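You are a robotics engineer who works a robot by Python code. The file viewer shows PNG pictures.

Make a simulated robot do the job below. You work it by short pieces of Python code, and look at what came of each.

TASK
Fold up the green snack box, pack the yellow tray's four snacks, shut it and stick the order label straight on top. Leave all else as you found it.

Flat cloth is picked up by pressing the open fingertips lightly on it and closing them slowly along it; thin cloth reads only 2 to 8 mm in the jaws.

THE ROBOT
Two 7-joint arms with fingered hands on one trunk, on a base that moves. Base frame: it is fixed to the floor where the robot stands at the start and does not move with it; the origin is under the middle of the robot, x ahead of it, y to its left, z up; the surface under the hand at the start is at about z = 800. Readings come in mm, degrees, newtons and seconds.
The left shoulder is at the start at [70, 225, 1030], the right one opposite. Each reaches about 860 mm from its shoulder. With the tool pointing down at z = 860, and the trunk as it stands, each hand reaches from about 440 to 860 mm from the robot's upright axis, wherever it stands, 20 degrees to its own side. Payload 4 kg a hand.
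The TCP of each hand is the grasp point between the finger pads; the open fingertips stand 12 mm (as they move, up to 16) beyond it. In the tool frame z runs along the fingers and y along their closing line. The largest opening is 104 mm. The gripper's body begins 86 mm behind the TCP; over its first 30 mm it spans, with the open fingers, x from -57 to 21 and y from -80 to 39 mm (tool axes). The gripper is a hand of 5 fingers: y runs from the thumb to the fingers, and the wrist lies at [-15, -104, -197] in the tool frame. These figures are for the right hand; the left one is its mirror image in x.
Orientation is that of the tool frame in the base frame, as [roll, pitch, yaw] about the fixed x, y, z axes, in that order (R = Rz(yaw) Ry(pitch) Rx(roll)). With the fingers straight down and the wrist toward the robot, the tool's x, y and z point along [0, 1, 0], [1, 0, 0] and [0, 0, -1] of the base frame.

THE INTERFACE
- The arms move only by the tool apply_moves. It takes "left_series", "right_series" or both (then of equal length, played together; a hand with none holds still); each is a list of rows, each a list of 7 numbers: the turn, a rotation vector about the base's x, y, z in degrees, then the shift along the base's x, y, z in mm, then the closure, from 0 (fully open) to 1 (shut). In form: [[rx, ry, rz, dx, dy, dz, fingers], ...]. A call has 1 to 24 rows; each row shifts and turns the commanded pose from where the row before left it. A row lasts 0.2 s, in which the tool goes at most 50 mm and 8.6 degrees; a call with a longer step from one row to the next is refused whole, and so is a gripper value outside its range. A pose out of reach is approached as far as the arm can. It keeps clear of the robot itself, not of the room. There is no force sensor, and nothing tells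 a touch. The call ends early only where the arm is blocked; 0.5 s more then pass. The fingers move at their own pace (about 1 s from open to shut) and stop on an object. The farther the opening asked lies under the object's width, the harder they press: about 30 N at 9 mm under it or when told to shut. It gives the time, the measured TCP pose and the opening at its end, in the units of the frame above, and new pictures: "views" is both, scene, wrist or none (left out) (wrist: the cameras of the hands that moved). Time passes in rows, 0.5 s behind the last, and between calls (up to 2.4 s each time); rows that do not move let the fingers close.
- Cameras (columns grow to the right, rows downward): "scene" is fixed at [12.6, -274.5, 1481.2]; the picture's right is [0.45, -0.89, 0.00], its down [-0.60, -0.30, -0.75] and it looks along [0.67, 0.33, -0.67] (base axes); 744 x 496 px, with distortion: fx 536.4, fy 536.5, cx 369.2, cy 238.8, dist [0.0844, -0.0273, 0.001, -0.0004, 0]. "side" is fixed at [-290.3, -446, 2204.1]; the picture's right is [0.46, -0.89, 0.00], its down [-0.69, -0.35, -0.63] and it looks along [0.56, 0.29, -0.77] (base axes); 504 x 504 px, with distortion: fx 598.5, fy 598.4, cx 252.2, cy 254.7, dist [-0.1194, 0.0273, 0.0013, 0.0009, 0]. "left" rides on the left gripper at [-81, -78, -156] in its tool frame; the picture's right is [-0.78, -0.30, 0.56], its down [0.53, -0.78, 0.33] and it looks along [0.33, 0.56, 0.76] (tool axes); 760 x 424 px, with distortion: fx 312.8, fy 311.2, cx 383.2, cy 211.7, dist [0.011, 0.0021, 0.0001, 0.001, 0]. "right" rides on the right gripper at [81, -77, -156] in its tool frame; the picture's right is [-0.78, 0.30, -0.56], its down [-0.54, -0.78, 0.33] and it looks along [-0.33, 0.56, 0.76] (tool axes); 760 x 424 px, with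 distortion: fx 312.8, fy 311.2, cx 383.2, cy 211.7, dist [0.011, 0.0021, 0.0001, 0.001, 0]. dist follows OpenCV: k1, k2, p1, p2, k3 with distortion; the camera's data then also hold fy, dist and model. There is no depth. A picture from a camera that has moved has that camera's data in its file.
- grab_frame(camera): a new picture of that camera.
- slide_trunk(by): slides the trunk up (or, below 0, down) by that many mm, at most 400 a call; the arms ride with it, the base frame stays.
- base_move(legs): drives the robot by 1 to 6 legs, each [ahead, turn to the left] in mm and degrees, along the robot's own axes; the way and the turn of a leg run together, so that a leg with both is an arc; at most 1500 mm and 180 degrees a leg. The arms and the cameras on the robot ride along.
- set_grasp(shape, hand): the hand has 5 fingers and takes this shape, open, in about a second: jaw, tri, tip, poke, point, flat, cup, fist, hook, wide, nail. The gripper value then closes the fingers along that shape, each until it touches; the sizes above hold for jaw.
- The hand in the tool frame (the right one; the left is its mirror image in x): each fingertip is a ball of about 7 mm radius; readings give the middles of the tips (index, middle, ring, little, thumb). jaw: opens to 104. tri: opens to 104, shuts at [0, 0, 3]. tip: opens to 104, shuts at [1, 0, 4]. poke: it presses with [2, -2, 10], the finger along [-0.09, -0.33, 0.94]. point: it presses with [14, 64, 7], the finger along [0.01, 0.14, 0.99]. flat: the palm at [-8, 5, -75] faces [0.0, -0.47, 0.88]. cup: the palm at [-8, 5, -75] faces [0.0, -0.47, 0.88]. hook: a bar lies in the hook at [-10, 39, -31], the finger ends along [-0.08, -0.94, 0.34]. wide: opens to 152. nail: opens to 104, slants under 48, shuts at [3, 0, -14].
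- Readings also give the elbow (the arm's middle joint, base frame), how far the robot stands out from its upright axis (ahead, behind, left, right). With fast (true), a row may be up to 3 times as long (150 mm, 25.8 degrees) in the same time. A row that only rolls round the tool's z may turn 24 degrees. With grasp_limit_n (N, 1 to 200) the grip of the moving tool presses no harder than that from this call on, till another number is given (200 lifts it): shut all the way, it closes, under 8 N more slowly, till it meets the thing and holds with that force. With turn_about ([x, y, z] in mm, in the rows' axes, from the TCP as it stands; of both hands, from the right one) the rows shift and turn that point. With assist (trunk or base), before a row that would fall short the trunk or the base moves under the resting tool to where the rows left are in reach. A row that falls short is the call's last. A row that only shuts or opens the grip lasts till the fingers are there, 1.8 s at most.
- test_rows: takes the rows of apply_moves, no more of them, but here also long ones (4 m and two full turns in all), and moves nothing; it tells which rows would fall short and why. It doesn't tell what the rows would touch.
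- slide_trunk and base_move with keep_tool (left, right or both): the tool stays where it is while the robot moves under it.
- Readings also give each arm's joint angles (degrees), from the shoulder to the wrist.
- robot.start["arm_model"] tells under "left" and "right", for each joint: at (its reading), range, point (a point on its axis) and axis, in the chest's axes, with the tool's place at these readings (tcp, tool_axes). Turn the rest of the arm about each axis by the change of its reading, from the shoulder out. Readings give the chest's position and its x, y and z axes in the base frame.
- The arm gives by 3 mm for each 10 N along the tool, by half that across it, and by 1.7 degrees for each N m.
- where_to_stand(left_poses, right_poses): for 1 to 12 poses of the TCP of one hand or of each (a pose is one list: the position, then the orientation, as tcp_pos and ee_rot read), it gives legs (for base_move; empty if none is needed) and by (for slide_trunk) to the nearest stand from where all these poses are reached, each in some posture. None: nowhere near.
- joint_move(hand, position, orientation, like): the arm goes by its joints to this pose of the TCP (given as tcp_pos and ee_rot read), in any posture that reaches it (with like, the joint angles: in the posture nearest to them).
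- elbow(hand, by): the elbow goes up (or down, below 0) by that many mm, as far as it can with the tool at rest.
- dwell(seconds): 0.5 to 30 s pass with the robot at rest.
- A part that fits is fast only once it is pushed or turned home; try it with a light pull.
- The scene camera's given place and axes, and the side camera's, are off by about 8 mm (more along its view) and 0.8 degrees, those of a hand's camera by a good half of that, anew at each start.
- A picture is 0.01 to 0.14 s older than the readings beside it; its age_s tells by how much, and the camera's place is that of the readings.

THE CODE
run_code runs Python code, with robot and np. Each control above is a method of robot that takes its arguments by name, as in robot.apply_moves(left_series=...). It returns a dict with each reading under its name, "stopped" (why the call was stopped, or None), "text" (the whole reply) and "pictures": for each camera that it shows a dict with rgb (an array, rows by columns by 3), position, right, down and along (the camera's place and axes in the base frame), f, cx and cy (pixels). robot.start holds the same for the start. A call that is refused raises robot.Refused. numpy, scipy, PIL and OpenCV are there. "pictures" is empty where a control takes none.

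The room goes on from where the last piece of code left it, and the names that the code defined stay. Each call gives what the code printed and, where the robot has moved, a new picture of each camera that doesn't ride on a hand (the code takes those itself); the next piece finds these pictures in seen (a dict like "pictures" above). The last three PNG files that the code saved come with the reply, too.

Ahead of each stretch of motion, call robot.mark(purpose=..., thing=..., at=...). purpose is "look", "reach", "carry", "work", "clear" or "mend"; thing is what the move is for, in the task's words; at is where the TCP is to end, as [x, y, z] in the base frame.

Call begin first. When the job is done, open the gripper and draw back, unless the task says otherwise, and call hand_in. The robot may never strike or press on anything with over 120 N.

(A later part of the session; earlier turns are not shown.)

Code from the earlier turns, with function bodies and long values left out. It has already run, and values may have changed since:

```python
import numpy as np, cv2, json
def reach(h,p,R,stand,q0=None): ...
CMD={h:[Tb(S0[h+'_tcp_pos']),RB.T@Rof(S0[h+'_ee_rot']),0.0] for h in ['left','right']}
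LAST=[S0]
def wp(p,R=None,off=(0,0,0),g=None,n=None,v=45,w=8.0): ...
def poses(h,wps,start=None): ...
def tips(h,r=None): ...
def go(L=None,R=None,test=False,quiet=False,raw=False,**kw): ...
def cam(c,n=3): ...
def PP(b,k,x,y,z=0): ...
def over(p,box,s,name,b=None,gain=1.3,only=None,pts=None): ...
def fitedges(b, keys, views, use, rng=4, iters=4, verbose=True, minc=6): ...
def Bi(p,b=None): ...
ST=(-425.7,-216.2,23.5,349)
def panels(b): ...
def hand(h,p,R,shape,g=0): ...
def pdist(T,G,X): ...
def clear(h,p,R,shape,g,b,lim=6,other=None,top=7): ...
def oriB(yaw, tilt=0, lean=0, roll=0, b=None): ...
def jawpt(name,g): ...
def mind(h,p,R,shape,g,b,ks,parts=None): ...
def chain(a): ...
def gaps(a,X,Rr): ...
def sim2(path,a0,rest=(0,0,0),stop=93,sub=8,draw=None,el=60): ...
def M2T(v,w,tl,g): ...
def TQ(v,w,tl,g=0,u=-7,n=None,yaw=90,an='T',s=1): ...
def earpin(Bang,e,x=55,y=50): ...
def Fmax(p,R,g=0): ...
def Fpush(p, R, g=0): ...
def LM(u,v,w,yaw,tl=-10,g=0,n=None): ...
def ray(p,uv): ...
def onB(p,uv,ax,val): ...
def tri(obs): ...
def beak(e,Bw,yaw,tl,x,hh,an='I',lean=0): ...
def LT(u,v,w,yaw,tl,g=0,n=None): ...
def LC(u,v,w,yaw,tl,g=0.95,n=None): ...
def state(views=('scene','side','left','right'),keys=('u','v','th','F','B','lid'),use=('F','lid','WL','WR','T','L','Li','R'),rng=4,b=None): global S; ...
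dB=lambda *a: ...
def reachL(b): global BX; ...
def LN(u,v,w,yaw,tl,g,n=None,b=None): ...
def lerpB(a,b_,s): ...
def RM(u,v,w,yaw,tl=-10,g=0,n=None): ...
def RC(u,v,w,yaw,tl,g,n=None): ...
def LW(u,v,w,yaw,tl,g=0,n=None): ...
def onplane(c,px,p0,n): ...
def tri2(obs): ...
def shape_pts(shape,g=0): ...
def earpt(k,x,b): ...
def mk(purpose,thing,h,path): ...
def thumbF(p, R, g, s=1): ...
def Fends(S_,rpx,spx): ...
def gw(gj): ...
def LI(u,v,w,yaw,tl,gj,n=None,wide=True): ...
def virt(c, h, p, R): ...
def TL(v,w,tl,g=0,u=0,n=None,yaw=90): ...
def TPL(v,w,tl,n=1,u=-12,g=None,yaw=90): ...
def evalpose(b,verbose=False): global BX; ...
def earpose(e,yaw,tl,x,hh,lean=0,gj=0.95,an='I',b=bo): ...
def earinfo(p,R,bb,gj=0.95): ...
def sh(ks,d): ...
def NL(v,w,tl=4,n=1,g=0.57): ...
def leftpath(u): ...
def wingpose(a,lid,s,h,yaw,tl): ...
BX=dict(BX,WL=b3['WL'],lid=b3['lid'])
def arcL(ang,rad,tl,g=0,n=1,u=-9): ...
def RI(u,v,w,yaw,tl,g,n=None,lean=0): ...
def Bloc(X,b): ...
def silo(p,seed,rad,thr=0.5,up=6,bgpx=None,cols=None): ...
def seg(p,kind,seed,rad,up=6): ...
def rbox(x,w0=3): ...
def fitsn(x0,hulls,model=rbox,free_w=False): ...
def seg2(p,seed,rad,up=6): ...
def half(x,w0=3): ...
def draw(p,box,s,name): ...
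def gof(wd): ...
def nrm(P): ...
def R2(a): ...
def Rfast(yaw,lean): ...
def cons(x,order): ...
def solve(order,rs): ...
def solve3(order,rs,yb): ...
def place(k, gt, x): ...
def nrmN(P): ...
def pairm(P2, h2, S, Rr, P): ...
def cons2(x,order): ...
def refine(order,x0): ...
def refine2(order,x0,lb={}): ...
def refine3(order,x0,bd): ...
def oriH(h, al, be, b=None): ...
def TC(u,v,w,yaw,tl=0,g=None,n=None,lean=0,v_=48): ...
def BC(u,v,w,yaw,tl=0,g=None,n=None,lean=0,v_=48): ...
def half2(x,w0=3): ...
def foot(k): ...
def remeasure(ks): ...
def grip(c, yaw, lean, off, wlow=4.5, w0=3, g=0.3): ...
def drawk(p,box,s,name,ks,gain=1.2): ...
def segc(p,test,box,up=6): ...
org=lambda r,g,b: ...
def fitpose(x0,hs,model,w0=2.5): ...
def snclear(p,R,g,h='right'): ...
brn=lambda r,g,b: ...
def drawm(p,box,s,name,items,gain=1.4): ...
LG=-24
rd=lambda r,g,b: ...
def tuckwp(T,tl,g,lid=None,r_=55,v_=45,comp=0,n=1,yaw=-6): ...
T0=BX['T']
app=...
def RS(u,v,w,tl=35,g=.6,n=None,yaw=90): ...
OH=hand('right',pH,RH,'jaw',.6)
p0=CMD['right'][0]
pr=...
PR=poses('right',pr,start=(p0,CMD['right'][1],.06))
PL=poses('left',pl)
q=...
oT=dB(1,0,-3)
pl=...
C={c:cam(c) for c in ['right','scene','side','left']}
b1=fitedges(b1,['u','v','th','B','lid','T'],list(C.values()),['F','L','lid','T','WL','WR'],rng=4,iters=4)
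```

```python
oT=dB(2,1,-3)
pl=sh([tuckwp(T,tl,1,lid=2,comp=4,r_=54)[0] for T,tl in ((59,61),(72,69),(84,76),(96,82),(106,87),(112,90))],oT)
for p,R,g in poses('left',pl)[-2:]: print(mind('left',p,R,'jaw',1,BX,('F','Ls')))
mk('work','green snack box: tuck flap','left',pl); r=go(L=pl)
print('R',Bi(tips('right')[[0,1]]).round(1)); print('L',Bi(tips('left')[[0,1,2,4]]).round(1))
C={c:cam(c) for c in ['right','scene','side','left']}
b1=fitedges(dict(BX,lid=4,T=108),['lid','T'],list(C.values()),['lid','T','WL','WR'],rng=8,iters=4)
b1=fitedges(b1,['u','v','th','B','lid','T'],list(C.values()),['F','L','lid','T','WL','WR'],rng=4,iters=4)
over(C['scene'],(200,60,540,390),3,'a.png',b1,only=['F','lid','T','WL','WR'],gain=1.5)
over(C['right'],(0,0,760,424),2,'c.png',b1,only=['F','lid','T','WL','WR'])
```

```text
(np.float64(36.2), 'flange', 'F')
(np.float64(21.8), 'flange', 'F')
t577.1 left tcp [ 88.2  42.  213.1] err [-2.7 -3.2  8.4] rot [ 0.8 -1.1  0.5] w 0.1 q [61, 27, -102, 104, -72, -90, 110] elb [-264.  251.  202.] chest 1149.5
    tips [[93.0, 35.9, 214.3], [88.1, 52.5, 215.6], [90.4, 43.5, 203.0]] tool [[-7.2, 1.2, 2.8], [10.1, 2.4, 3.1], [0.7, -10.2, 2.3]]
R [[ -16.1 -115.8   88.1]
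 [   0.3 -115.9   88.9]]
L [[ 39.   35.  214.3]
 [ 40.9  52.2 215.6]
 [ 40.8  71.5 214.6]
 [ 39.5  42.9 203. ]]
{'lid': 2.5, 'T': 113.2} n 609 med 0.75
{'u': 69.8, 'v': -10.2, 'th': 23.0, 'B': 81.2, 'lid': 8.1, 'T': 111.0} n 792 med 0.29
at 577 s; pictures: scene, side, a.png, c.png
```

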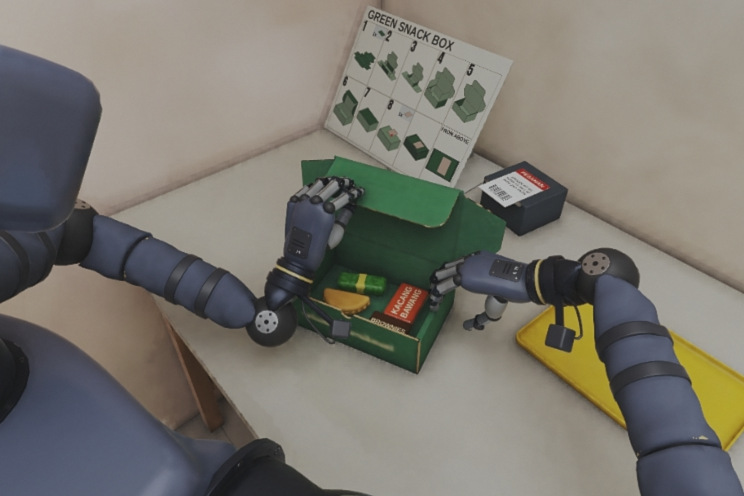

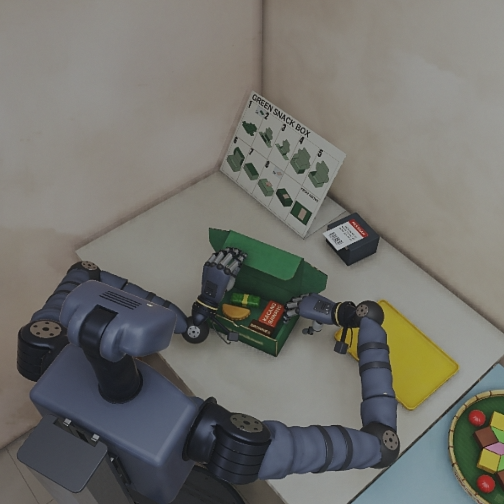

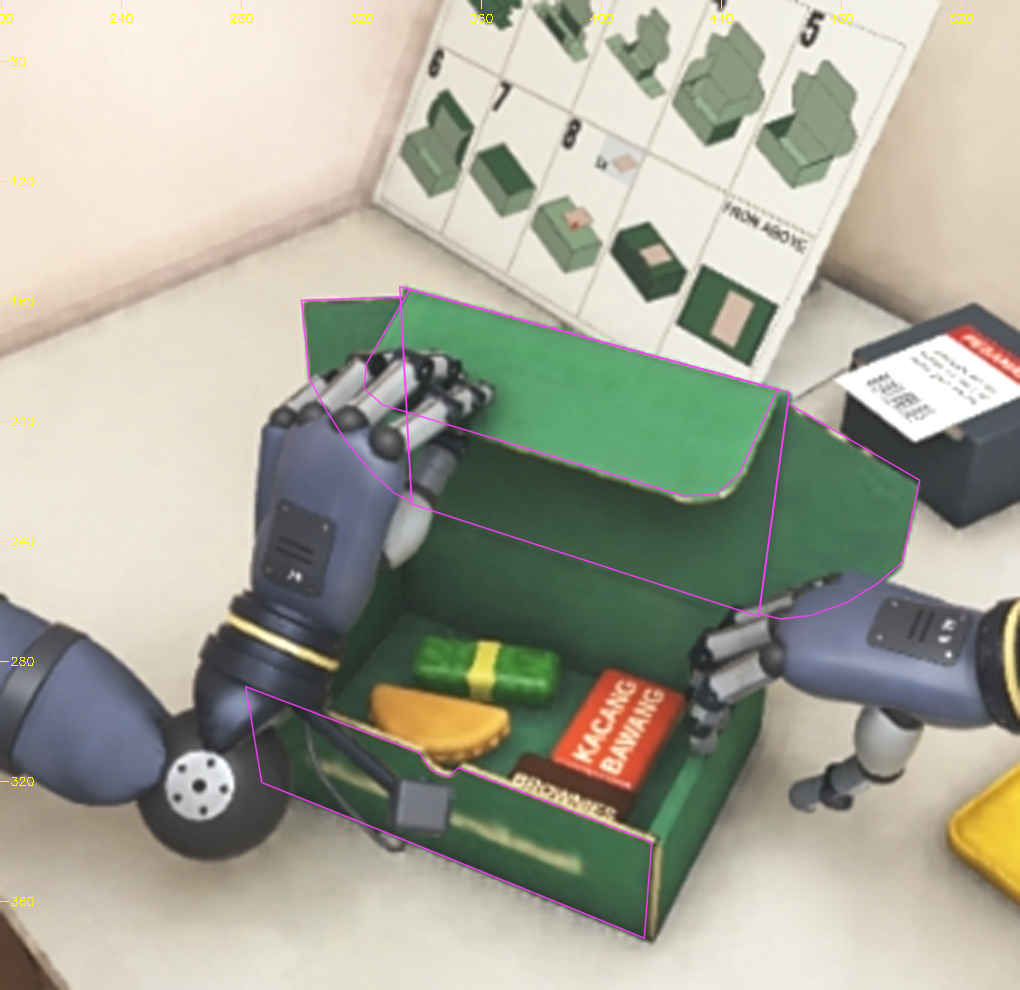

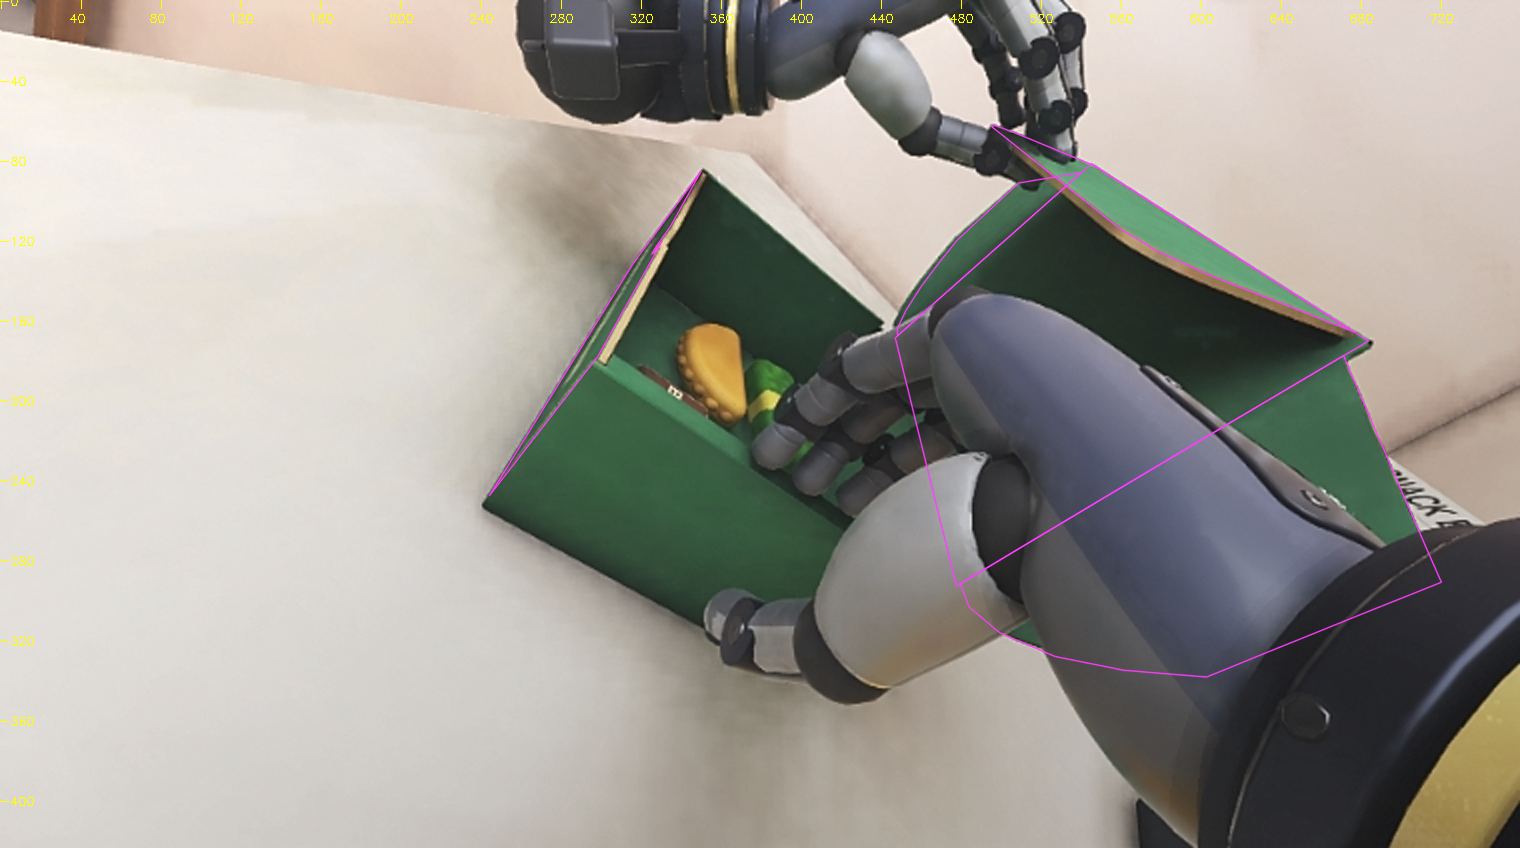

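```python
BX.update(u=70.3,v=-11.2,th=22.8,B=85,lid=1,T=63)
def wingB(h,phi,yaw,b,y=100,rb=52,s=15,comp=0,drop=0):
    # centre of the index tip for a wing angle phi
    k='WL' if h=='left' else 'WR'; sg=1 if h=='left' else -1
    bb=dict(b); bb[k]=phi
    if phi<90-yaw:
        f=dB(np.cos(np.radians(yaw)),-sg*np.sin(np.radians(yaw)),0); nc=dB(-np.sin(np.radians(yaw)),-sg*np.cos(np.radians(yaw)),0)
        p=PP(bb,k,68.3-comp,-sg*y)+s*f-9.5*nc
    else: p=PP(bb,k,rb-comp,-sg*y,-8.6)
    return p-[0,0,drop],bb
def IW(h,p,yaw,tl,g,n=None): return wp(p,oriB(-yaw if h=='left' else yaw,tl),off=jawpt('I',g)*([-1,1,1] if h=='left' else 1),g=g,n=n,v=48,w=8.4)
print(Bi(PP(BX,'WL',68,-100)).round(0),Bi(PP(BX,'WL',68,-100,-8)).round(0),Bi(PP(BX,'WR',68,100,-8)).round(0))
for h in ('left','right'):
    k='WL' if h=='left' else 'WR'; q=LAST[0][h+'_joint angles']
    for phi,yaw,tl,g in ((BX[k],45,66,.1),(15,45,66,.1),(30,45,66,.1),(46,45,66,.1),(60,50,64,.2),(80,57,60,.35),(97,62,56,.45)):
        B_,bb=wingB(h,phi,yaw,BX); p,R,_=poses(h,[IW(h,B_,yaw,tl,g)])[-1]
        N,X,Rr=hand(h,p,R,'jaw',g); T_,G_=panels(bb); d=pdist(T_[k],G_[k],X)-Rr; i=d.argmin(); loc=(X[i]-T_[k][:3,3])@T_[k][:3,:3]
        q,ep,er,pts=reach(h,p,R,ST,q)
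        print(h,round(phi),Bi(B_).round(0),N[i],d[i].round(1),loc.round(0),np.round(q).astype(int),round(ep),'wr',Bi(pts[5]).round(0),clear(h,p,R,'jaw',g,dict(bb,**{k:-80}) if phi>30 else bb,lim=20,top=3) )
```

```text
[ 97. 176. 179.] [105. 175. 179.] [ 101. -176.  179.]
left -5 [114. 172. 179.] index -1.0 [  76. -107.   -3.] [  88   57 -126   92  -93  -49  172] 44 wr [-71. 373. 140.] index/WL:-1 indextip/WL:-1 middle/WL:16
left 15 [ 91. 170. 181.] index -1.0 [  74. -107.   -6.] [  87   58 -126   96  -94  -50  172] 27 wr [-89. 364. 133.] index/WL:-1 indextip/WL:-1 middle/WL:16
left 30 [ 74. 163. 182.] index -0.9 [  72. -107.   -7.] [  86   58 -126   99  -95  -52  172] 15 wr [-101.  352.  128.] index/WL:-1 indextip/WL:-1 middle/WL:16
left 46 [ 59. 150. 182.] index -1.7 [  69. -106.   -7.] [  98   48 -147  101  -86  -65  172] 4 wr [-111.  331.  120.] 
left 60 [ 50. 141. 182.] indextip 0.4 [  52. -100.   -9.] [ 100   49 -147  103  -88  -61  172] 8 wr [-113.  327.  134.] 
left 80 [ 41. 125. 183.] indextip 0.4 [  52. -100.   -9.] [ 104   49 -147  106  -89  -54  172] 13 wr [-111.  316.  158.] 
left 97 [ 38. 110. 183.] indextip 0.4 [  52. -100.   -9.] [ 107   48 -147  108  -89  -48  172] 16 wr [-106.  303.  178.] 
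right -2 [ 110. -172.  179.] index -1.0 [ 75. 107.  -4.] [ 19  35 -15  86 141 -35 -98] 0 wr [ -50. -362.  116.] index/WR:-1 indextip/WR:-1 middle/WR:16
right 15 [  91. -170.  181.] index -1.0 [ 74. 107.  -6.] [ 15  37 -14  91 142 -33 -97] 0 wr [ -70. -360.  118.] index/WR:-1 indextip/WR:-1 middle/WR:16
right 30 [  74. -163.  182.] index -0.9 [ 72. 107.  -7.] [ 12  37 -13  95 142 -31 -97] 0 wr [ -86. -353.  119.] index/WR:-1 indextip/WR:-1 middle/WR:16
right 46 [  59. -150.  182.] index -1.7 [ 69. 106.  -7.] [  9  37 -13  99 141 -28 -97] 0 wr [-101. -340.  119.] 
right 60 [  50. -141.  182.] indextip 0.4 [ 52. 100.  -9.] [ 12  41 -16  99 141 -31 -93] 0 wr [ -93. -344.  133.] 
right 80 [  41. -125.  183.] indextip 0.4 [ 52. 100.  -9.] [ 19  45 -23  98 140 -34 -87] 0 wr [ -75. -343.  157.] 
right 97 [  38. -110.  183.] indextip 0.4 [ 52. 100.  -9.] [ 26  47 -30  97 138 -36 -81] 0 wr [ -58. -336.  179.]
at 577 s; pictures: none, as the robot has not moved
```

```python
def pre(h,back=42,out=12,yaw=45):
    k='WL' if h=='left' else 'WR'; sg=1 if h=='left' else -1
    f=dB(np.cos(np.radians(yaw)),-sg*np.sin(np.radians(yaw)),0); nc=dB(-np.sin(np.radians(yaw)),-sg*np.cos(np.radians(yaw)),0)
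    return wingB(h,BX[k],yaw,BX)[0]-back*f-out*nc
BXk=dict(BX); BX.update(lid=0)
rel=sh([tuckwp(97,84,.86,lid=2,r_=56)[0],tuckwp(82,77,.62,lid=1,r_=58)[0]],dB(2,1,-2))
BX.update(BXk)
TLW=62
pl=rel+[BC(-6,58,266,-12,68,.5),BC(10,165,225,-32,64,.3),IW('left',pre('left'),45,TLW,.1),IW('left',pre('left',0,8),45,TLW,.1)]
sweep=lambda h:[IW(h,wingB(h,phi,yaw,BX)[0],yaw,tl,g) for phi,yaw,tl,g in ((15,45,TLW,.1),(46,45,TLW,.1),(80,57,58,.35),(97,62,54,.45))]
q=LAST[0]['left_joint angles']
for p,R,g in poses('left',pl):
    q,ep,er,pts=reach('left',p,R,ST,q); print(Bi(p).round(0),np.round(q).astype(int),round(ep),clear('left',p,R,'jaw',g,BX,lim=15,top=3))
r_=go(L=pl+sweep('left'),test=True)
pl2=rel+[BC(-6,58,272,-10,62,.5),BC(5,130,275,-22,36,.4),BC(30,200,215,-45,36,.2),IW('left',pre('left'),45,TLW,.1),IW('left',pre('left',0,8),45,TLW,.1)]
q=LAST[0]['left_joint angles']
for p,R,g in poses('left',pl2):
    q,ep,er,pts=reach('left',p,R,ST,q); print(Bi(p).round(0),np.round(q).astype(int),round(ep),clear('left',p,R,'jaw',g,BX,lim=15,top=3))
r_=go(L=pl2+sweep('left'),test=True)
```

```text
[ 35.  44. 223.] [ 63  30 -99 111 -63 -87 105] 0 middle/T:0 middletip/T:1 ring/T:7
[ 36.  44. 240.] [ 65  31 -96 117 -52 -85  99] 0 indextip/T:-3 littletip/T:-2 middletip/T:-2
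[ 15.  51. 253.] [ 67  36 -95 125 -45 -83  96] 0 middletip/T:7 indextip/T:8 ringtip/T:9
[ -6.  58. 266.] [ 70  40 -93 133 -38 -81  93] 0 
[ -1.  94. 252.] [ 70  52 -94 133 -40 -66 103] 0 
[  5. 129. 239.] [ 70  63 -95 130 -48 -49 116] 0 
[ 10. 165. 225.] [ 69  70 -93 125 -64 -35 136] 0 
[ 32. 188. 194.] [ 66  70 -92 114 -88 -31 160] 0 
[ 55. 211. 164.] [ 101   60 -140  105  -88  -50  172] 9 
[ 78. 234. 133.] [ 100   59 -142   98  -89  -52  172] 14 
[104. 202. 133.] [  97   55 -137   94  -87  -49  172] 39 index/WL:7 indextip/WL:7
16 rows; left hand would fall short: row 9, 10, 16 (row 9: joint 7 at its end (1 is at the shoulder); short by 18.0 mm and 2.0 degrees; another posture of the arm reaches the last pose; with assist the robot looks for a place from which the rows are in reach)
left fingertips at the last pose, as now bent (base frame): [[563.0, 117.0, 957.0], [578.0, 124.0, 959.0], [594.0, 134.0, 959.0], [600.0, 152.0, 966.0], [565.0, 127.0, 948.0]]
[ 35.  44. 223.] [ 63  30 -99 111 -63 -87 105] 0 middle/T:0 middletip/T:1 ring/T:7
[ 36.  44. 240.] [ 65  31 -96 117 -52 -85  99] 0 indextip/T:-3 littletip/T:-2 middletip/T:-2
[ 15.  51. 256.] [ 68  35 -93 127 -40 -84  93] 0 middletip/T:9 indextip/T:10 ringtip/T:11
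[ -6.  58. 272.] [ 71  38 -89 135 -26 -85  88] 0 
[ -3.  76. 273.] [ 75  45 -86 137 -14 -78  87] 0 
[ -0.  94. 274.] [ 79  51 -84 137  -1 -69  84] 0 
[  2. 112. 274.] [ 84  56 -83 136  13 -61  79] 0 
[  5. 130. 275.] [ 89  60 -84 132  28 -54  71] 0 
[ 13. 153. 255.] [ 88  66 -87 128  33 -36  62] 0 
[ 22. 177. 235.] [ 92  70 -95 121  47 -18  44] 0 
[ 30. 200. 215.] [ 130   61 -147  112   67   10   31] 0 
[ 41. 209. 194.] [ 116   65 -138  109   68   17   23] 0 
[ 53. 218. 173.] [ 106   64 -134  103   70   28   18] 0 
[ 65. 226. 153.] [  98   62 -133   97   71   40   15] 0 
[ 78. 234. 133.] [  90   58 -131   89   72   52   15] 0 
[104. 202. 133.] [  88   52 -128   85   76   50   13] 0 index/WL:7 indextip/WL:7
21 rows; every row is in reach
left fingertips at the last pose, as now bent (base frame): [[563.0, 117.0, 958.0], [578.0, 124.0, 959.0], [594.0, 134.0, 960.0], [600.0, 152.0, 966.0], [565.0, 127.0, 949.0]]
at 577 s; pictures: scene, side
```

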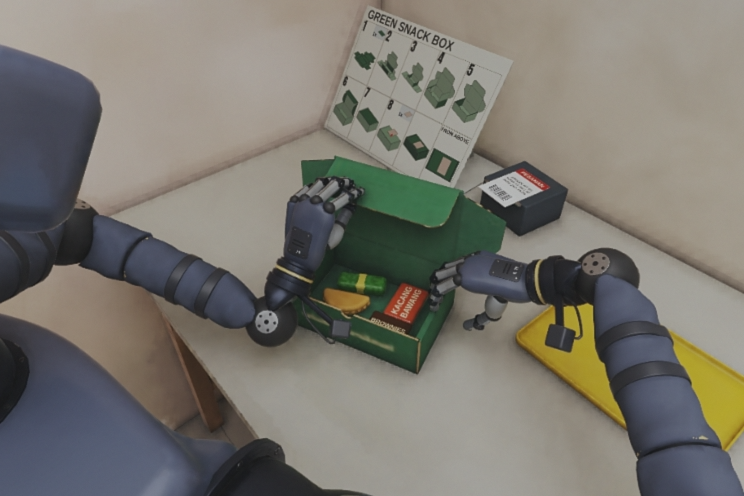

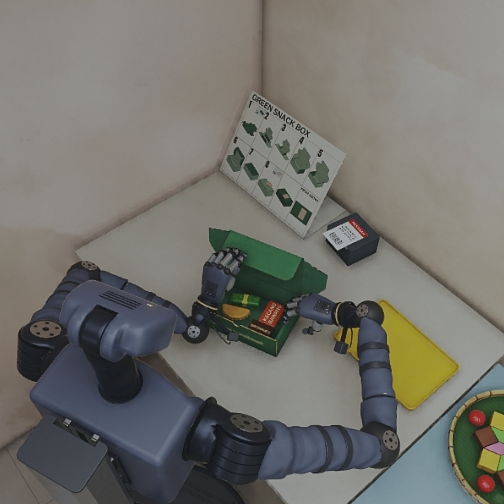

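```python
pl=rel+[BC(-6,58,272,-10,62,.5),BC(10,128,283,-25,24,.45),BC(22,205,222,-48,24,.25),IW('left',pre('left'),45,TLW,.1),IW('left',pre('left',0,9),45,TLW,.1)]
nL=len(poses('left',pl))
prr=[RS(0,-116,100,22,.6,n=1),RS(8,-150,135,32,.45,yaw=78),IW('right',pre('right'),45,TLW,.1),IW('right',pre('right',0,9),45,TLW,.1)]
nR=len(poses('right',prr)); print(nL,nR)
pr=[wp(CMD['right'][0],n=nL-nR)]+prr
PR=poses('right',pr); PL=poses('left',pl); q=LAST[0]['right_joint angles']; ql=LAST[0]['left_joint angles']
for a,b in zip(PR,PL):
    q,ep,er,_=reach('right',a[0],a[1],ST,q); ql,epl,_,pts=reach('left',b[0],b[1],ST,ql)
    print(Bi(a[0]).round(0),np.round(q).astype(int)[4:],clear('right',a[0],a[1],'jaw',a[2],BX,lim=15,top=2),'| L',Bi(b[0]).round(0),np.round(ql).astype(int),round(epl),clear('left',b[0],b[1],'jaw',b[2],BX,lim=15,top=2))
r_=go(L=pl,R=pr,test=True)
```

```text
18 10
[ -11. -141.   74.] [115 -69 -69] indextip/Rs:-8 middletip/Rs:-7 | L [ 35.  44. 223.] [ 63  30 -99 111 -63 -87 105] 0 middle/T:0 middletip/T:1
[ -11. -141.   74.] [115 -69 -69] indextip/Rs:-8 middletip/Rs:-7 | L [ 36.  44. 240.] [ 65  31 -96 117 -52 -85  99] 0 indextip/T:-3 littletip/T:-2
[ -11. -141.   74.] [115 -69 -69] indextip/Rs:-8 middletip/Rs:-7 | L [ 15.  51. 256.] [ 68  35 -93 127 -40 -84  93] 0 middletip/T:9 indextip/T:10
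[ -11. -141.   74.] [115 -69 -69] indextip/Rs:-8 middletip/Rs:-7 | L [ -6.  58. 272.] [ 71  38 -89 135 -26 -85  88] 0 
[ -11. -141.   74.] [115 -69 -69] indextip/Rs:-8 middletip/Rs:-7 | L [ -3.  72. 274.] [ 76  44 -85 137 -12 -78  86] 0 
[ -11. -141.   74.] [115 -69 -69] indextip/Rs:-8 middletip/Rs:-7 | L [  0.  86. 276.] [ 81  48 -83 136   4 -71  82] 0 
[ -11. -141.   74.] [115 -69 -69] indextip/Rs:-8 middletip/Rs:-7 | L [  4. 100. 279.] [ 86  52 -82 134  20 -64  76] 0 
[ -11. -141.   74.] [115 -69 -69] indextip/Rs:-8 middletip/Rs:-7 | L [  7. 114. 281.] [ 91  55 -82 130  36 -59  67] 0 
[ -11. -143.   93.] [115 -70 -67] middletip/R:10 indextip/Rs:10 | L [ 10. 128. 283.] [ 96  56 -83 124  53 -56  55] 0 
[ -10. -162.  106.] [119 -65 -67]  | L [ 14. 154. 263.] [ 94  62 -85 121  62 -44  39] 0 
[  -9. -179.  120.] [124 -60 -68]  | L [ 18. 179. 242.] [ 93  66 -88 116  79 -34  16] 0 
[   3. -190.  121.] [128 -54 -72]  | L [ 22. 205. 222.] [ 89  69 -87 109 103 -32 -15] 0 
[  16. -200.  123.] [132 -49 -76]  | L [ 32. 212. 203.] [ 81  71 -85 109 113 -21 -29] 0 
[  30. -209.  125.] [135 -45 -80]  | L [ 43. 218. 185.] [ 65  70 -73 106 132 -16 -55] 0 
[  44. -218.  128.] [138 -41 -85]  | L [ 54. 224. 167.] [ 42  66 -52 102 149 -17 -79] 0 
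[  58. -226.  130.] [141 -38 -89]  | L [ 65. 229. 150.] [ 28  58 -36  96 157 -23 -95] 0 
[  73. -235.  133.] [143 -35 -93]  | L [ 78. 234. 133.] [  22   48  -27   89  160  -31 -106] 0 
[ 101. -203.  133.] [140 -32 -92] index/WR:8 indextip/WR:8 | L [105. 203. 133.] [  28   44  -32   85  157  -28 -105] 0 index/WL:8 indextip/WL:8
18 rows; every row is in reach
left fingertips at the last pose, as now bent (base frame): [[638.0, 184.0, 935.0], [651.0, 195.0, 937.0], [663.0, 210.0, 937.0], [663.0, 228.0, 941.0], [639.0, 193.0, 925.0]]
right fingertips at the last pose, as now bent (base frame): [[642.0, -199.0, 957.0], [654.0, -211.0, 957.0], [663.0, -226.0, 959.0], [666.0, -243.0, 967.0], [627.0, -223.0, 908.0]]
at 577 s; pictures: scene, side
```

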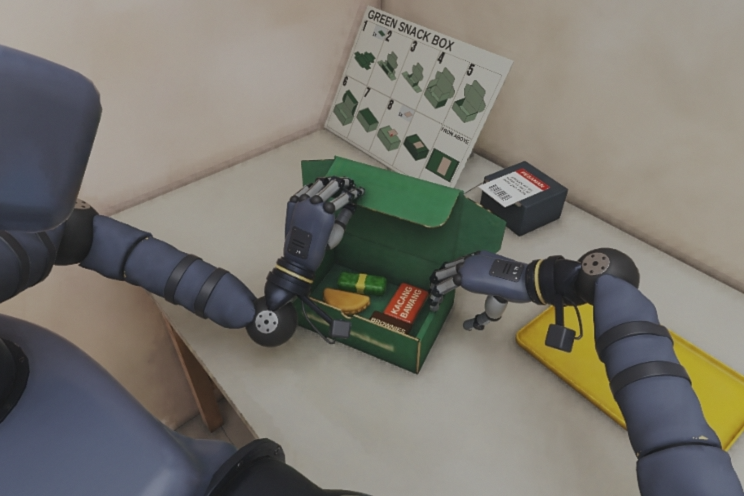

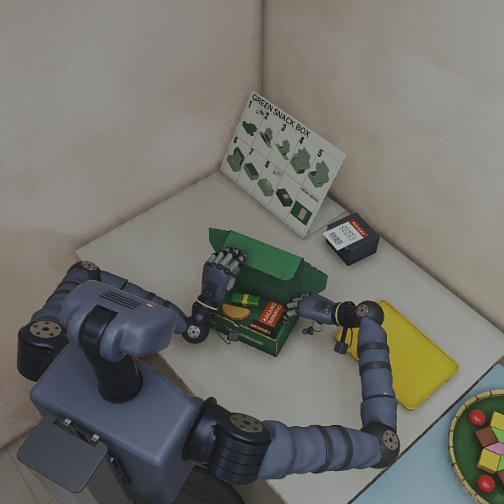

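```python
pl=rel+[BC(-6,58,272,-10,62,.5),BC(8,135,272,-30,24,.45),BC(22,205,200,-58,26,.25),IW('left',pre('left',36,12),45,TLW,.1)]
nL=len(poses('left',pl))
prr=[RS(0,-116,100,22,.6,n=1),RS(8,-150,135,32,.45,yaw=78),IW('right',pre('right',36,12),45,TLW,.1)]
nR=len(poses('right',prr)); pr=[wp(CMD['right'][0],n=nL-nR)]+prr
ql=LAST[0]['left_joint angles']
for b in poses('left',pl):
    ql,epl,_,pts=reach('left',b[0],b[1],ST,ql); print(np.round(ql).astype(int)[4:],clear('left',b[0],b[1],'jaw',b[2],BX,lim=15,top=1),end=' ')
r_=go(L=pl,R=pr,test=True)
if 'every row is in reach' in r_['text']:
    mk('reach','green snack box: lid wings','left',pl); r=go(L=pl,R=pr)
    C={c:cam(c) for c in ['right','scene','side','left']}; V=list(C.values())
    b1=fitedges(dict(BX,lid=1,T=63),['lid','T'],V,['lid','T','WL','WR'],rng=9,iters=5)
    b1=fitedges(b1,['u','v','th','B','lid','T','WL','WR'],V,['F','L','R','lid','T','WL','WR'],rng=4,iters=5)
    over(C['scene'],(200,100,580,390),3,'a.png',b1,only=['F','lid','T','WL','WR'],gain=1.5)
    over(C['left'],(0,0,760,424),2,'b.png',b1,only=['F','lid','T','WL','WR'])
    over(C['right'],(0,0,760,424),2,'c.png',b1,only=['F','lid','T','WL','WR'])
```

```text
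[-63 -87 105] middle/T:0 [-52 -85  99] indextip/T:-3 [-40 -84  93] middletip/T:9 [-26 -85  88]  [-15 -78  86]  [ -2 -70  84]  [ 11 -63  79]  [ 25 -56  72]  [ 41 -50  62]  [ 57 -47  49]  [ 67 -37  33]  [ 85 -29  10]  [108 -29 -20]  [126 -35 -44]  [135 -27 -57]  [149 -23 -75]  [161 -22 -92]  [ 164  -25 -102]  [ 164  -30 -109]  19 rows; every row is in reach
left fingertips at the last pose, as now bent (base frame): [[615.0, 211.0, 935.0], [628.0, 223.0, 936.0], [640.0, 238.0, 936.0], [640.0, 256.0, 941.0], [616.0, 221.0, 924.0]]
right fingertips at the last pose, as now bent (base frame): [[618.0, -227.0, 957.0], [630.0, -239.0, 957.0], [640.0, -253.0, 959.0], [643.0, -270.0, 967.0], [603.0, -250.0, 908.0]]
t582.0 left tcp [ 55.5 230.7 134.2] err [-1.  -1.9  1.2] rot [-0.1 -0.2 -0. ] w 95.3 q [22, 47, -26, 89, 158, -30, -104] elb [-451.  279.  144.] chest 1150.4
    tips [[80.0, 214.8, 180.3], [84.8, 230.4, 178.8], [34.9, 239.5, 84.8]] tool [[-5.5, 54.2, 3.9], [10.8, 52.2, 3.3], [0.3, -54.2, 3.2]]
t582.0 right tcp [ 230.  -192.4  133.2] err [-1.1  1.1 -0.1] rot [ 0.1 -0.1  0.2] w 94.0 q [15, 42, -12, 89, 140, -36, -92] elb [-107. -558.  114.] chest 1150.4
    tips [[234.4, -163.8, 177.8], [250.7, -170.7, 179.0], [220.7, -214.4, 83.5]] tool [[6.6, 52.6, 4.0], [-11.1, 53.5, 3.2], [0.4, -55.1, 2.1]]
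{'lid': 0.5, 'T': 59.2} n 594 med 0.78
{'u': 70.5, 'v': -11.2, 'th': 22.5, 'B': 84.8, 'lid': 0.9, 'T': 58.9, 'WL': -5.3, 'WR': -1.8} n 996 med 0.51
at 582 s; pictures: scene, side, a.png, b.png, c.png
```

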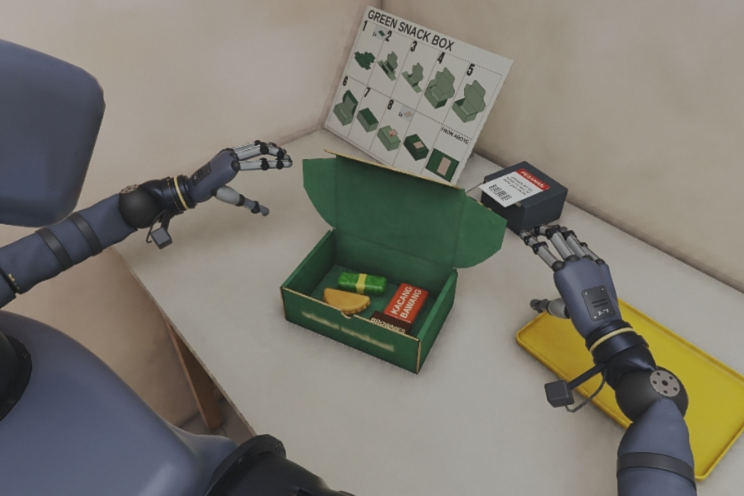

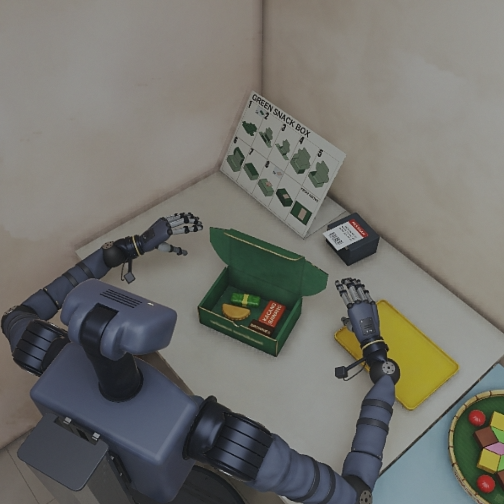

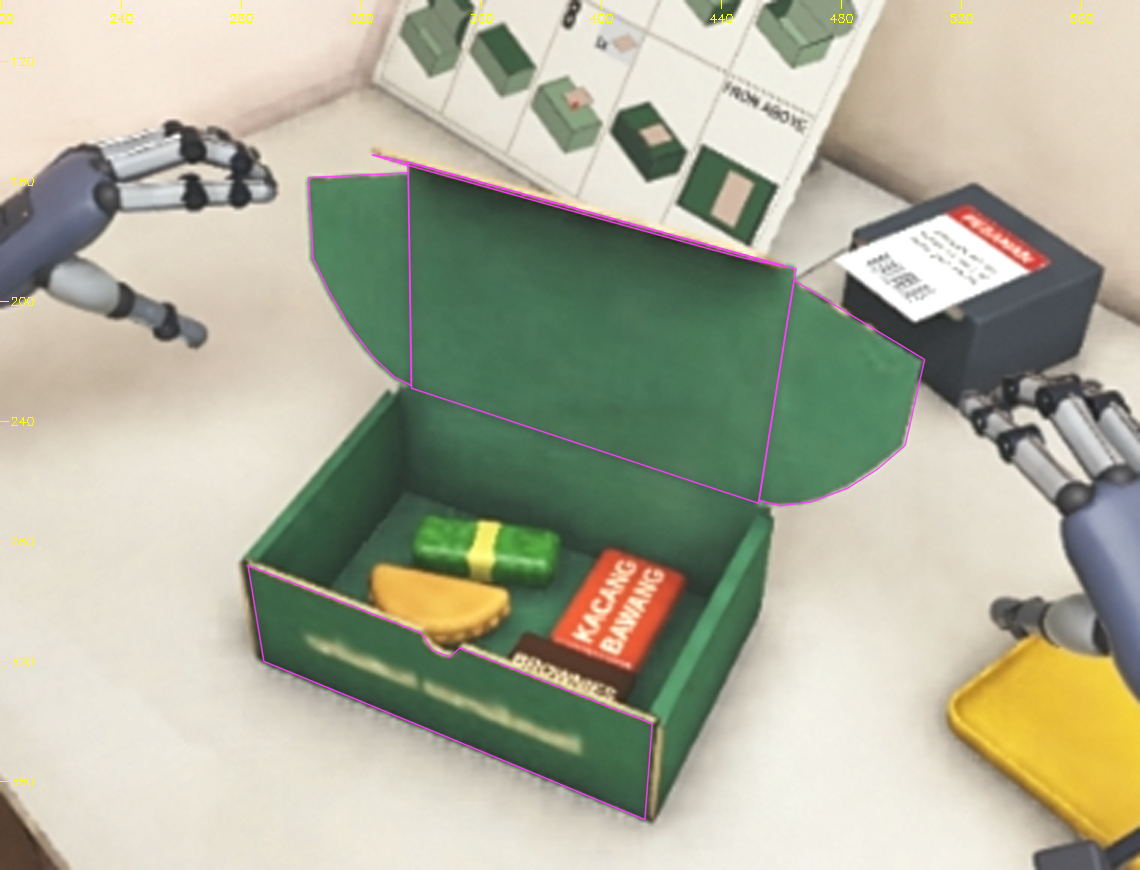

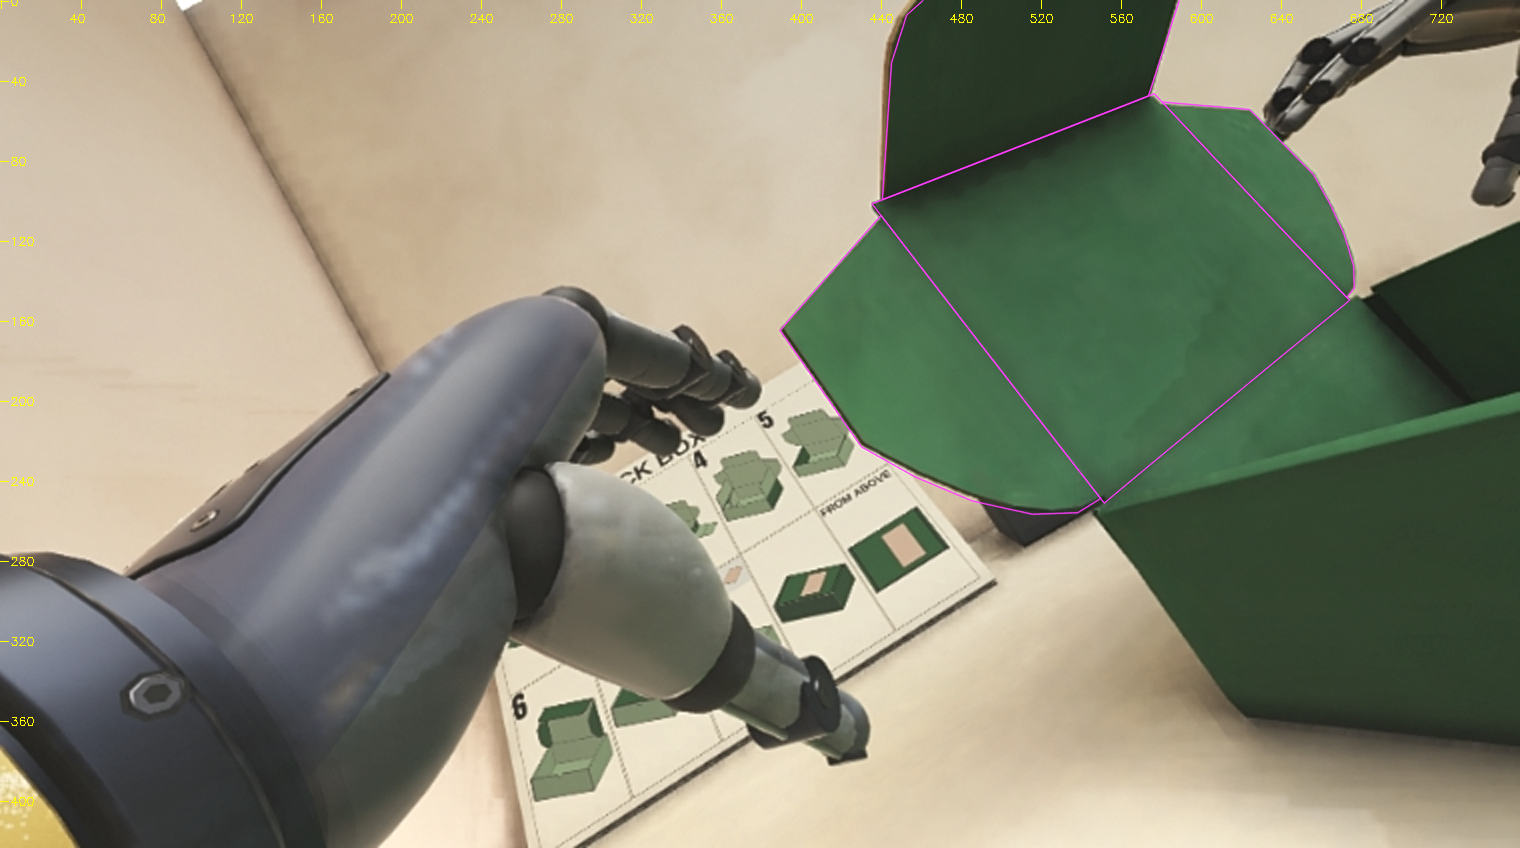

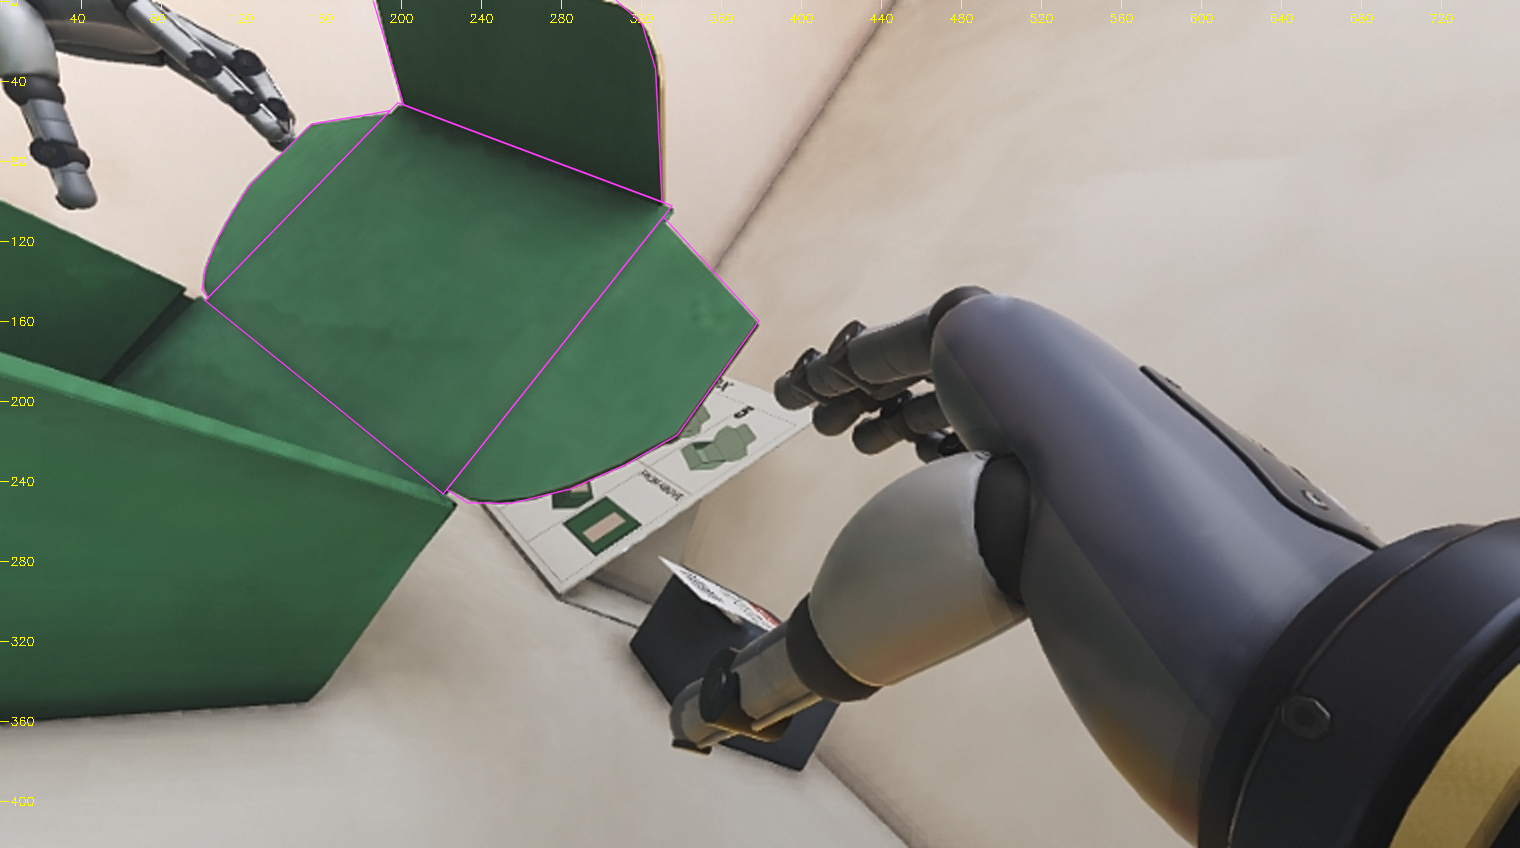

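```python
BX.update({k:b1[k] for k in ['u','v','th','B','lid','T','WL','WR']})
def sw(h,rows):
    return [IW(h,wingB(h,phi,yaw,BX,y=98,comp=c_,drop=d_)[0],yaw,tl,g,n=1) for phi,yaw,tl,g,c_,d_ in rows]
P={}
for h,k in (('left','WL'),('right','WR')):
    P[h]=[IW(h,pre(h,4,6),45,TLW,.1,n=1)]+sw(h,[(0,45,TLW,.1,0,0),(8,45,TLW,.1,1,1),(17,45,TLW,.1,2,2),(26,45,TLW,.1,2,3),(35,45,TLW,.1,2,3)])
mk('work','green snack box: lid wings','right',P['right']); r=go(L=P['left'],R=P['right'])
print('L',Bi(tips('left')[0]).round(1),'R',Bi(tips('right')[0]).round(1))
C={c:cam(c) for c in ['right','scene','side','left']}; V=list(C.values())
b1=fitedges(BX,['u','v','th'],V,['F','L','R'],rng=12,iters=6)
b1=fitedges(dict(b1,WL=30,WR=30),['lid','WL','WR'],V,['lid','T','WL','WR'],rng=10,iters=5)
b1=fitedges(b1,['u','v','th','lid','T','WL','WR'],V,['F','L','R','lid','T','WL','WR'],rng=4,iters=5)
over(C['scene'],(200,100,580,390),3,'a.png',b1,only=['F','lid','T','WL','WR'],gain=1.5)
over(C['left'],(0,0,760,424),2,'b.png',b1,only=['F','lid','T','WL','WR'])
over(C['right'],(0,0,760,424),2,'c.png',b1,only=['F','lid','T','WL','WR'])
```

```text
t583.7 left tcp [ 50.3 177.8 132.4] err [-1.4 -0.7  1.1] rot [-0.   0.   0.3] w 93.3 q [15, 42, -21, 98, 141, -24, -94] elb [-458.  248.  109.] chest 1150.4
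    tips [[73.0, 162.6, 177.3], [79.8, 177.5, 176.9], [29.4, 186.6, 83.0]] tool [[-5.5, 52.2, 2.6], [10.8, 52.2, 3.3], [0.3, -54.2, 3.2]]
t583.7 right tcp [ 191.9 -159.3  130.5] err [ 0.5 -0.7 -0.8] rot [ 0.1 -0.1 -0.1] w 93.7 q [11, 40, -14, 98, 137, -28, -91] elb [-125. -558.  104.] chest 1150.4
    tips [[197.4, -130.2, 175.1], [212.8, -137.8, 176.3], [182.5, -181.2, 80.8]] tool [[6.0, 53.0, 4.7], [-11.1, 53.5, 3.2], [0.4, -55.1, 2.1]]
L [ 69.  159.6 177.3] R [  71.7 -158.5  175.1]
{'u': 74.6, 'v': 1.4, 'th': 23.2} n 465 med 4.72
{'lid': 6.2, 'WL': 42.9, 'WR': 24.6} n 279 med 5.51
{'u': 74.7, 'v': 1.2, 'th': 22.9, 'lid': 6.0, 'T': 59.1, 'WL': 42.7, 'WR': 24.2} n 340 med 0.51
at 584 s; pictures: scene, side, a.png, b.png, c.png
```

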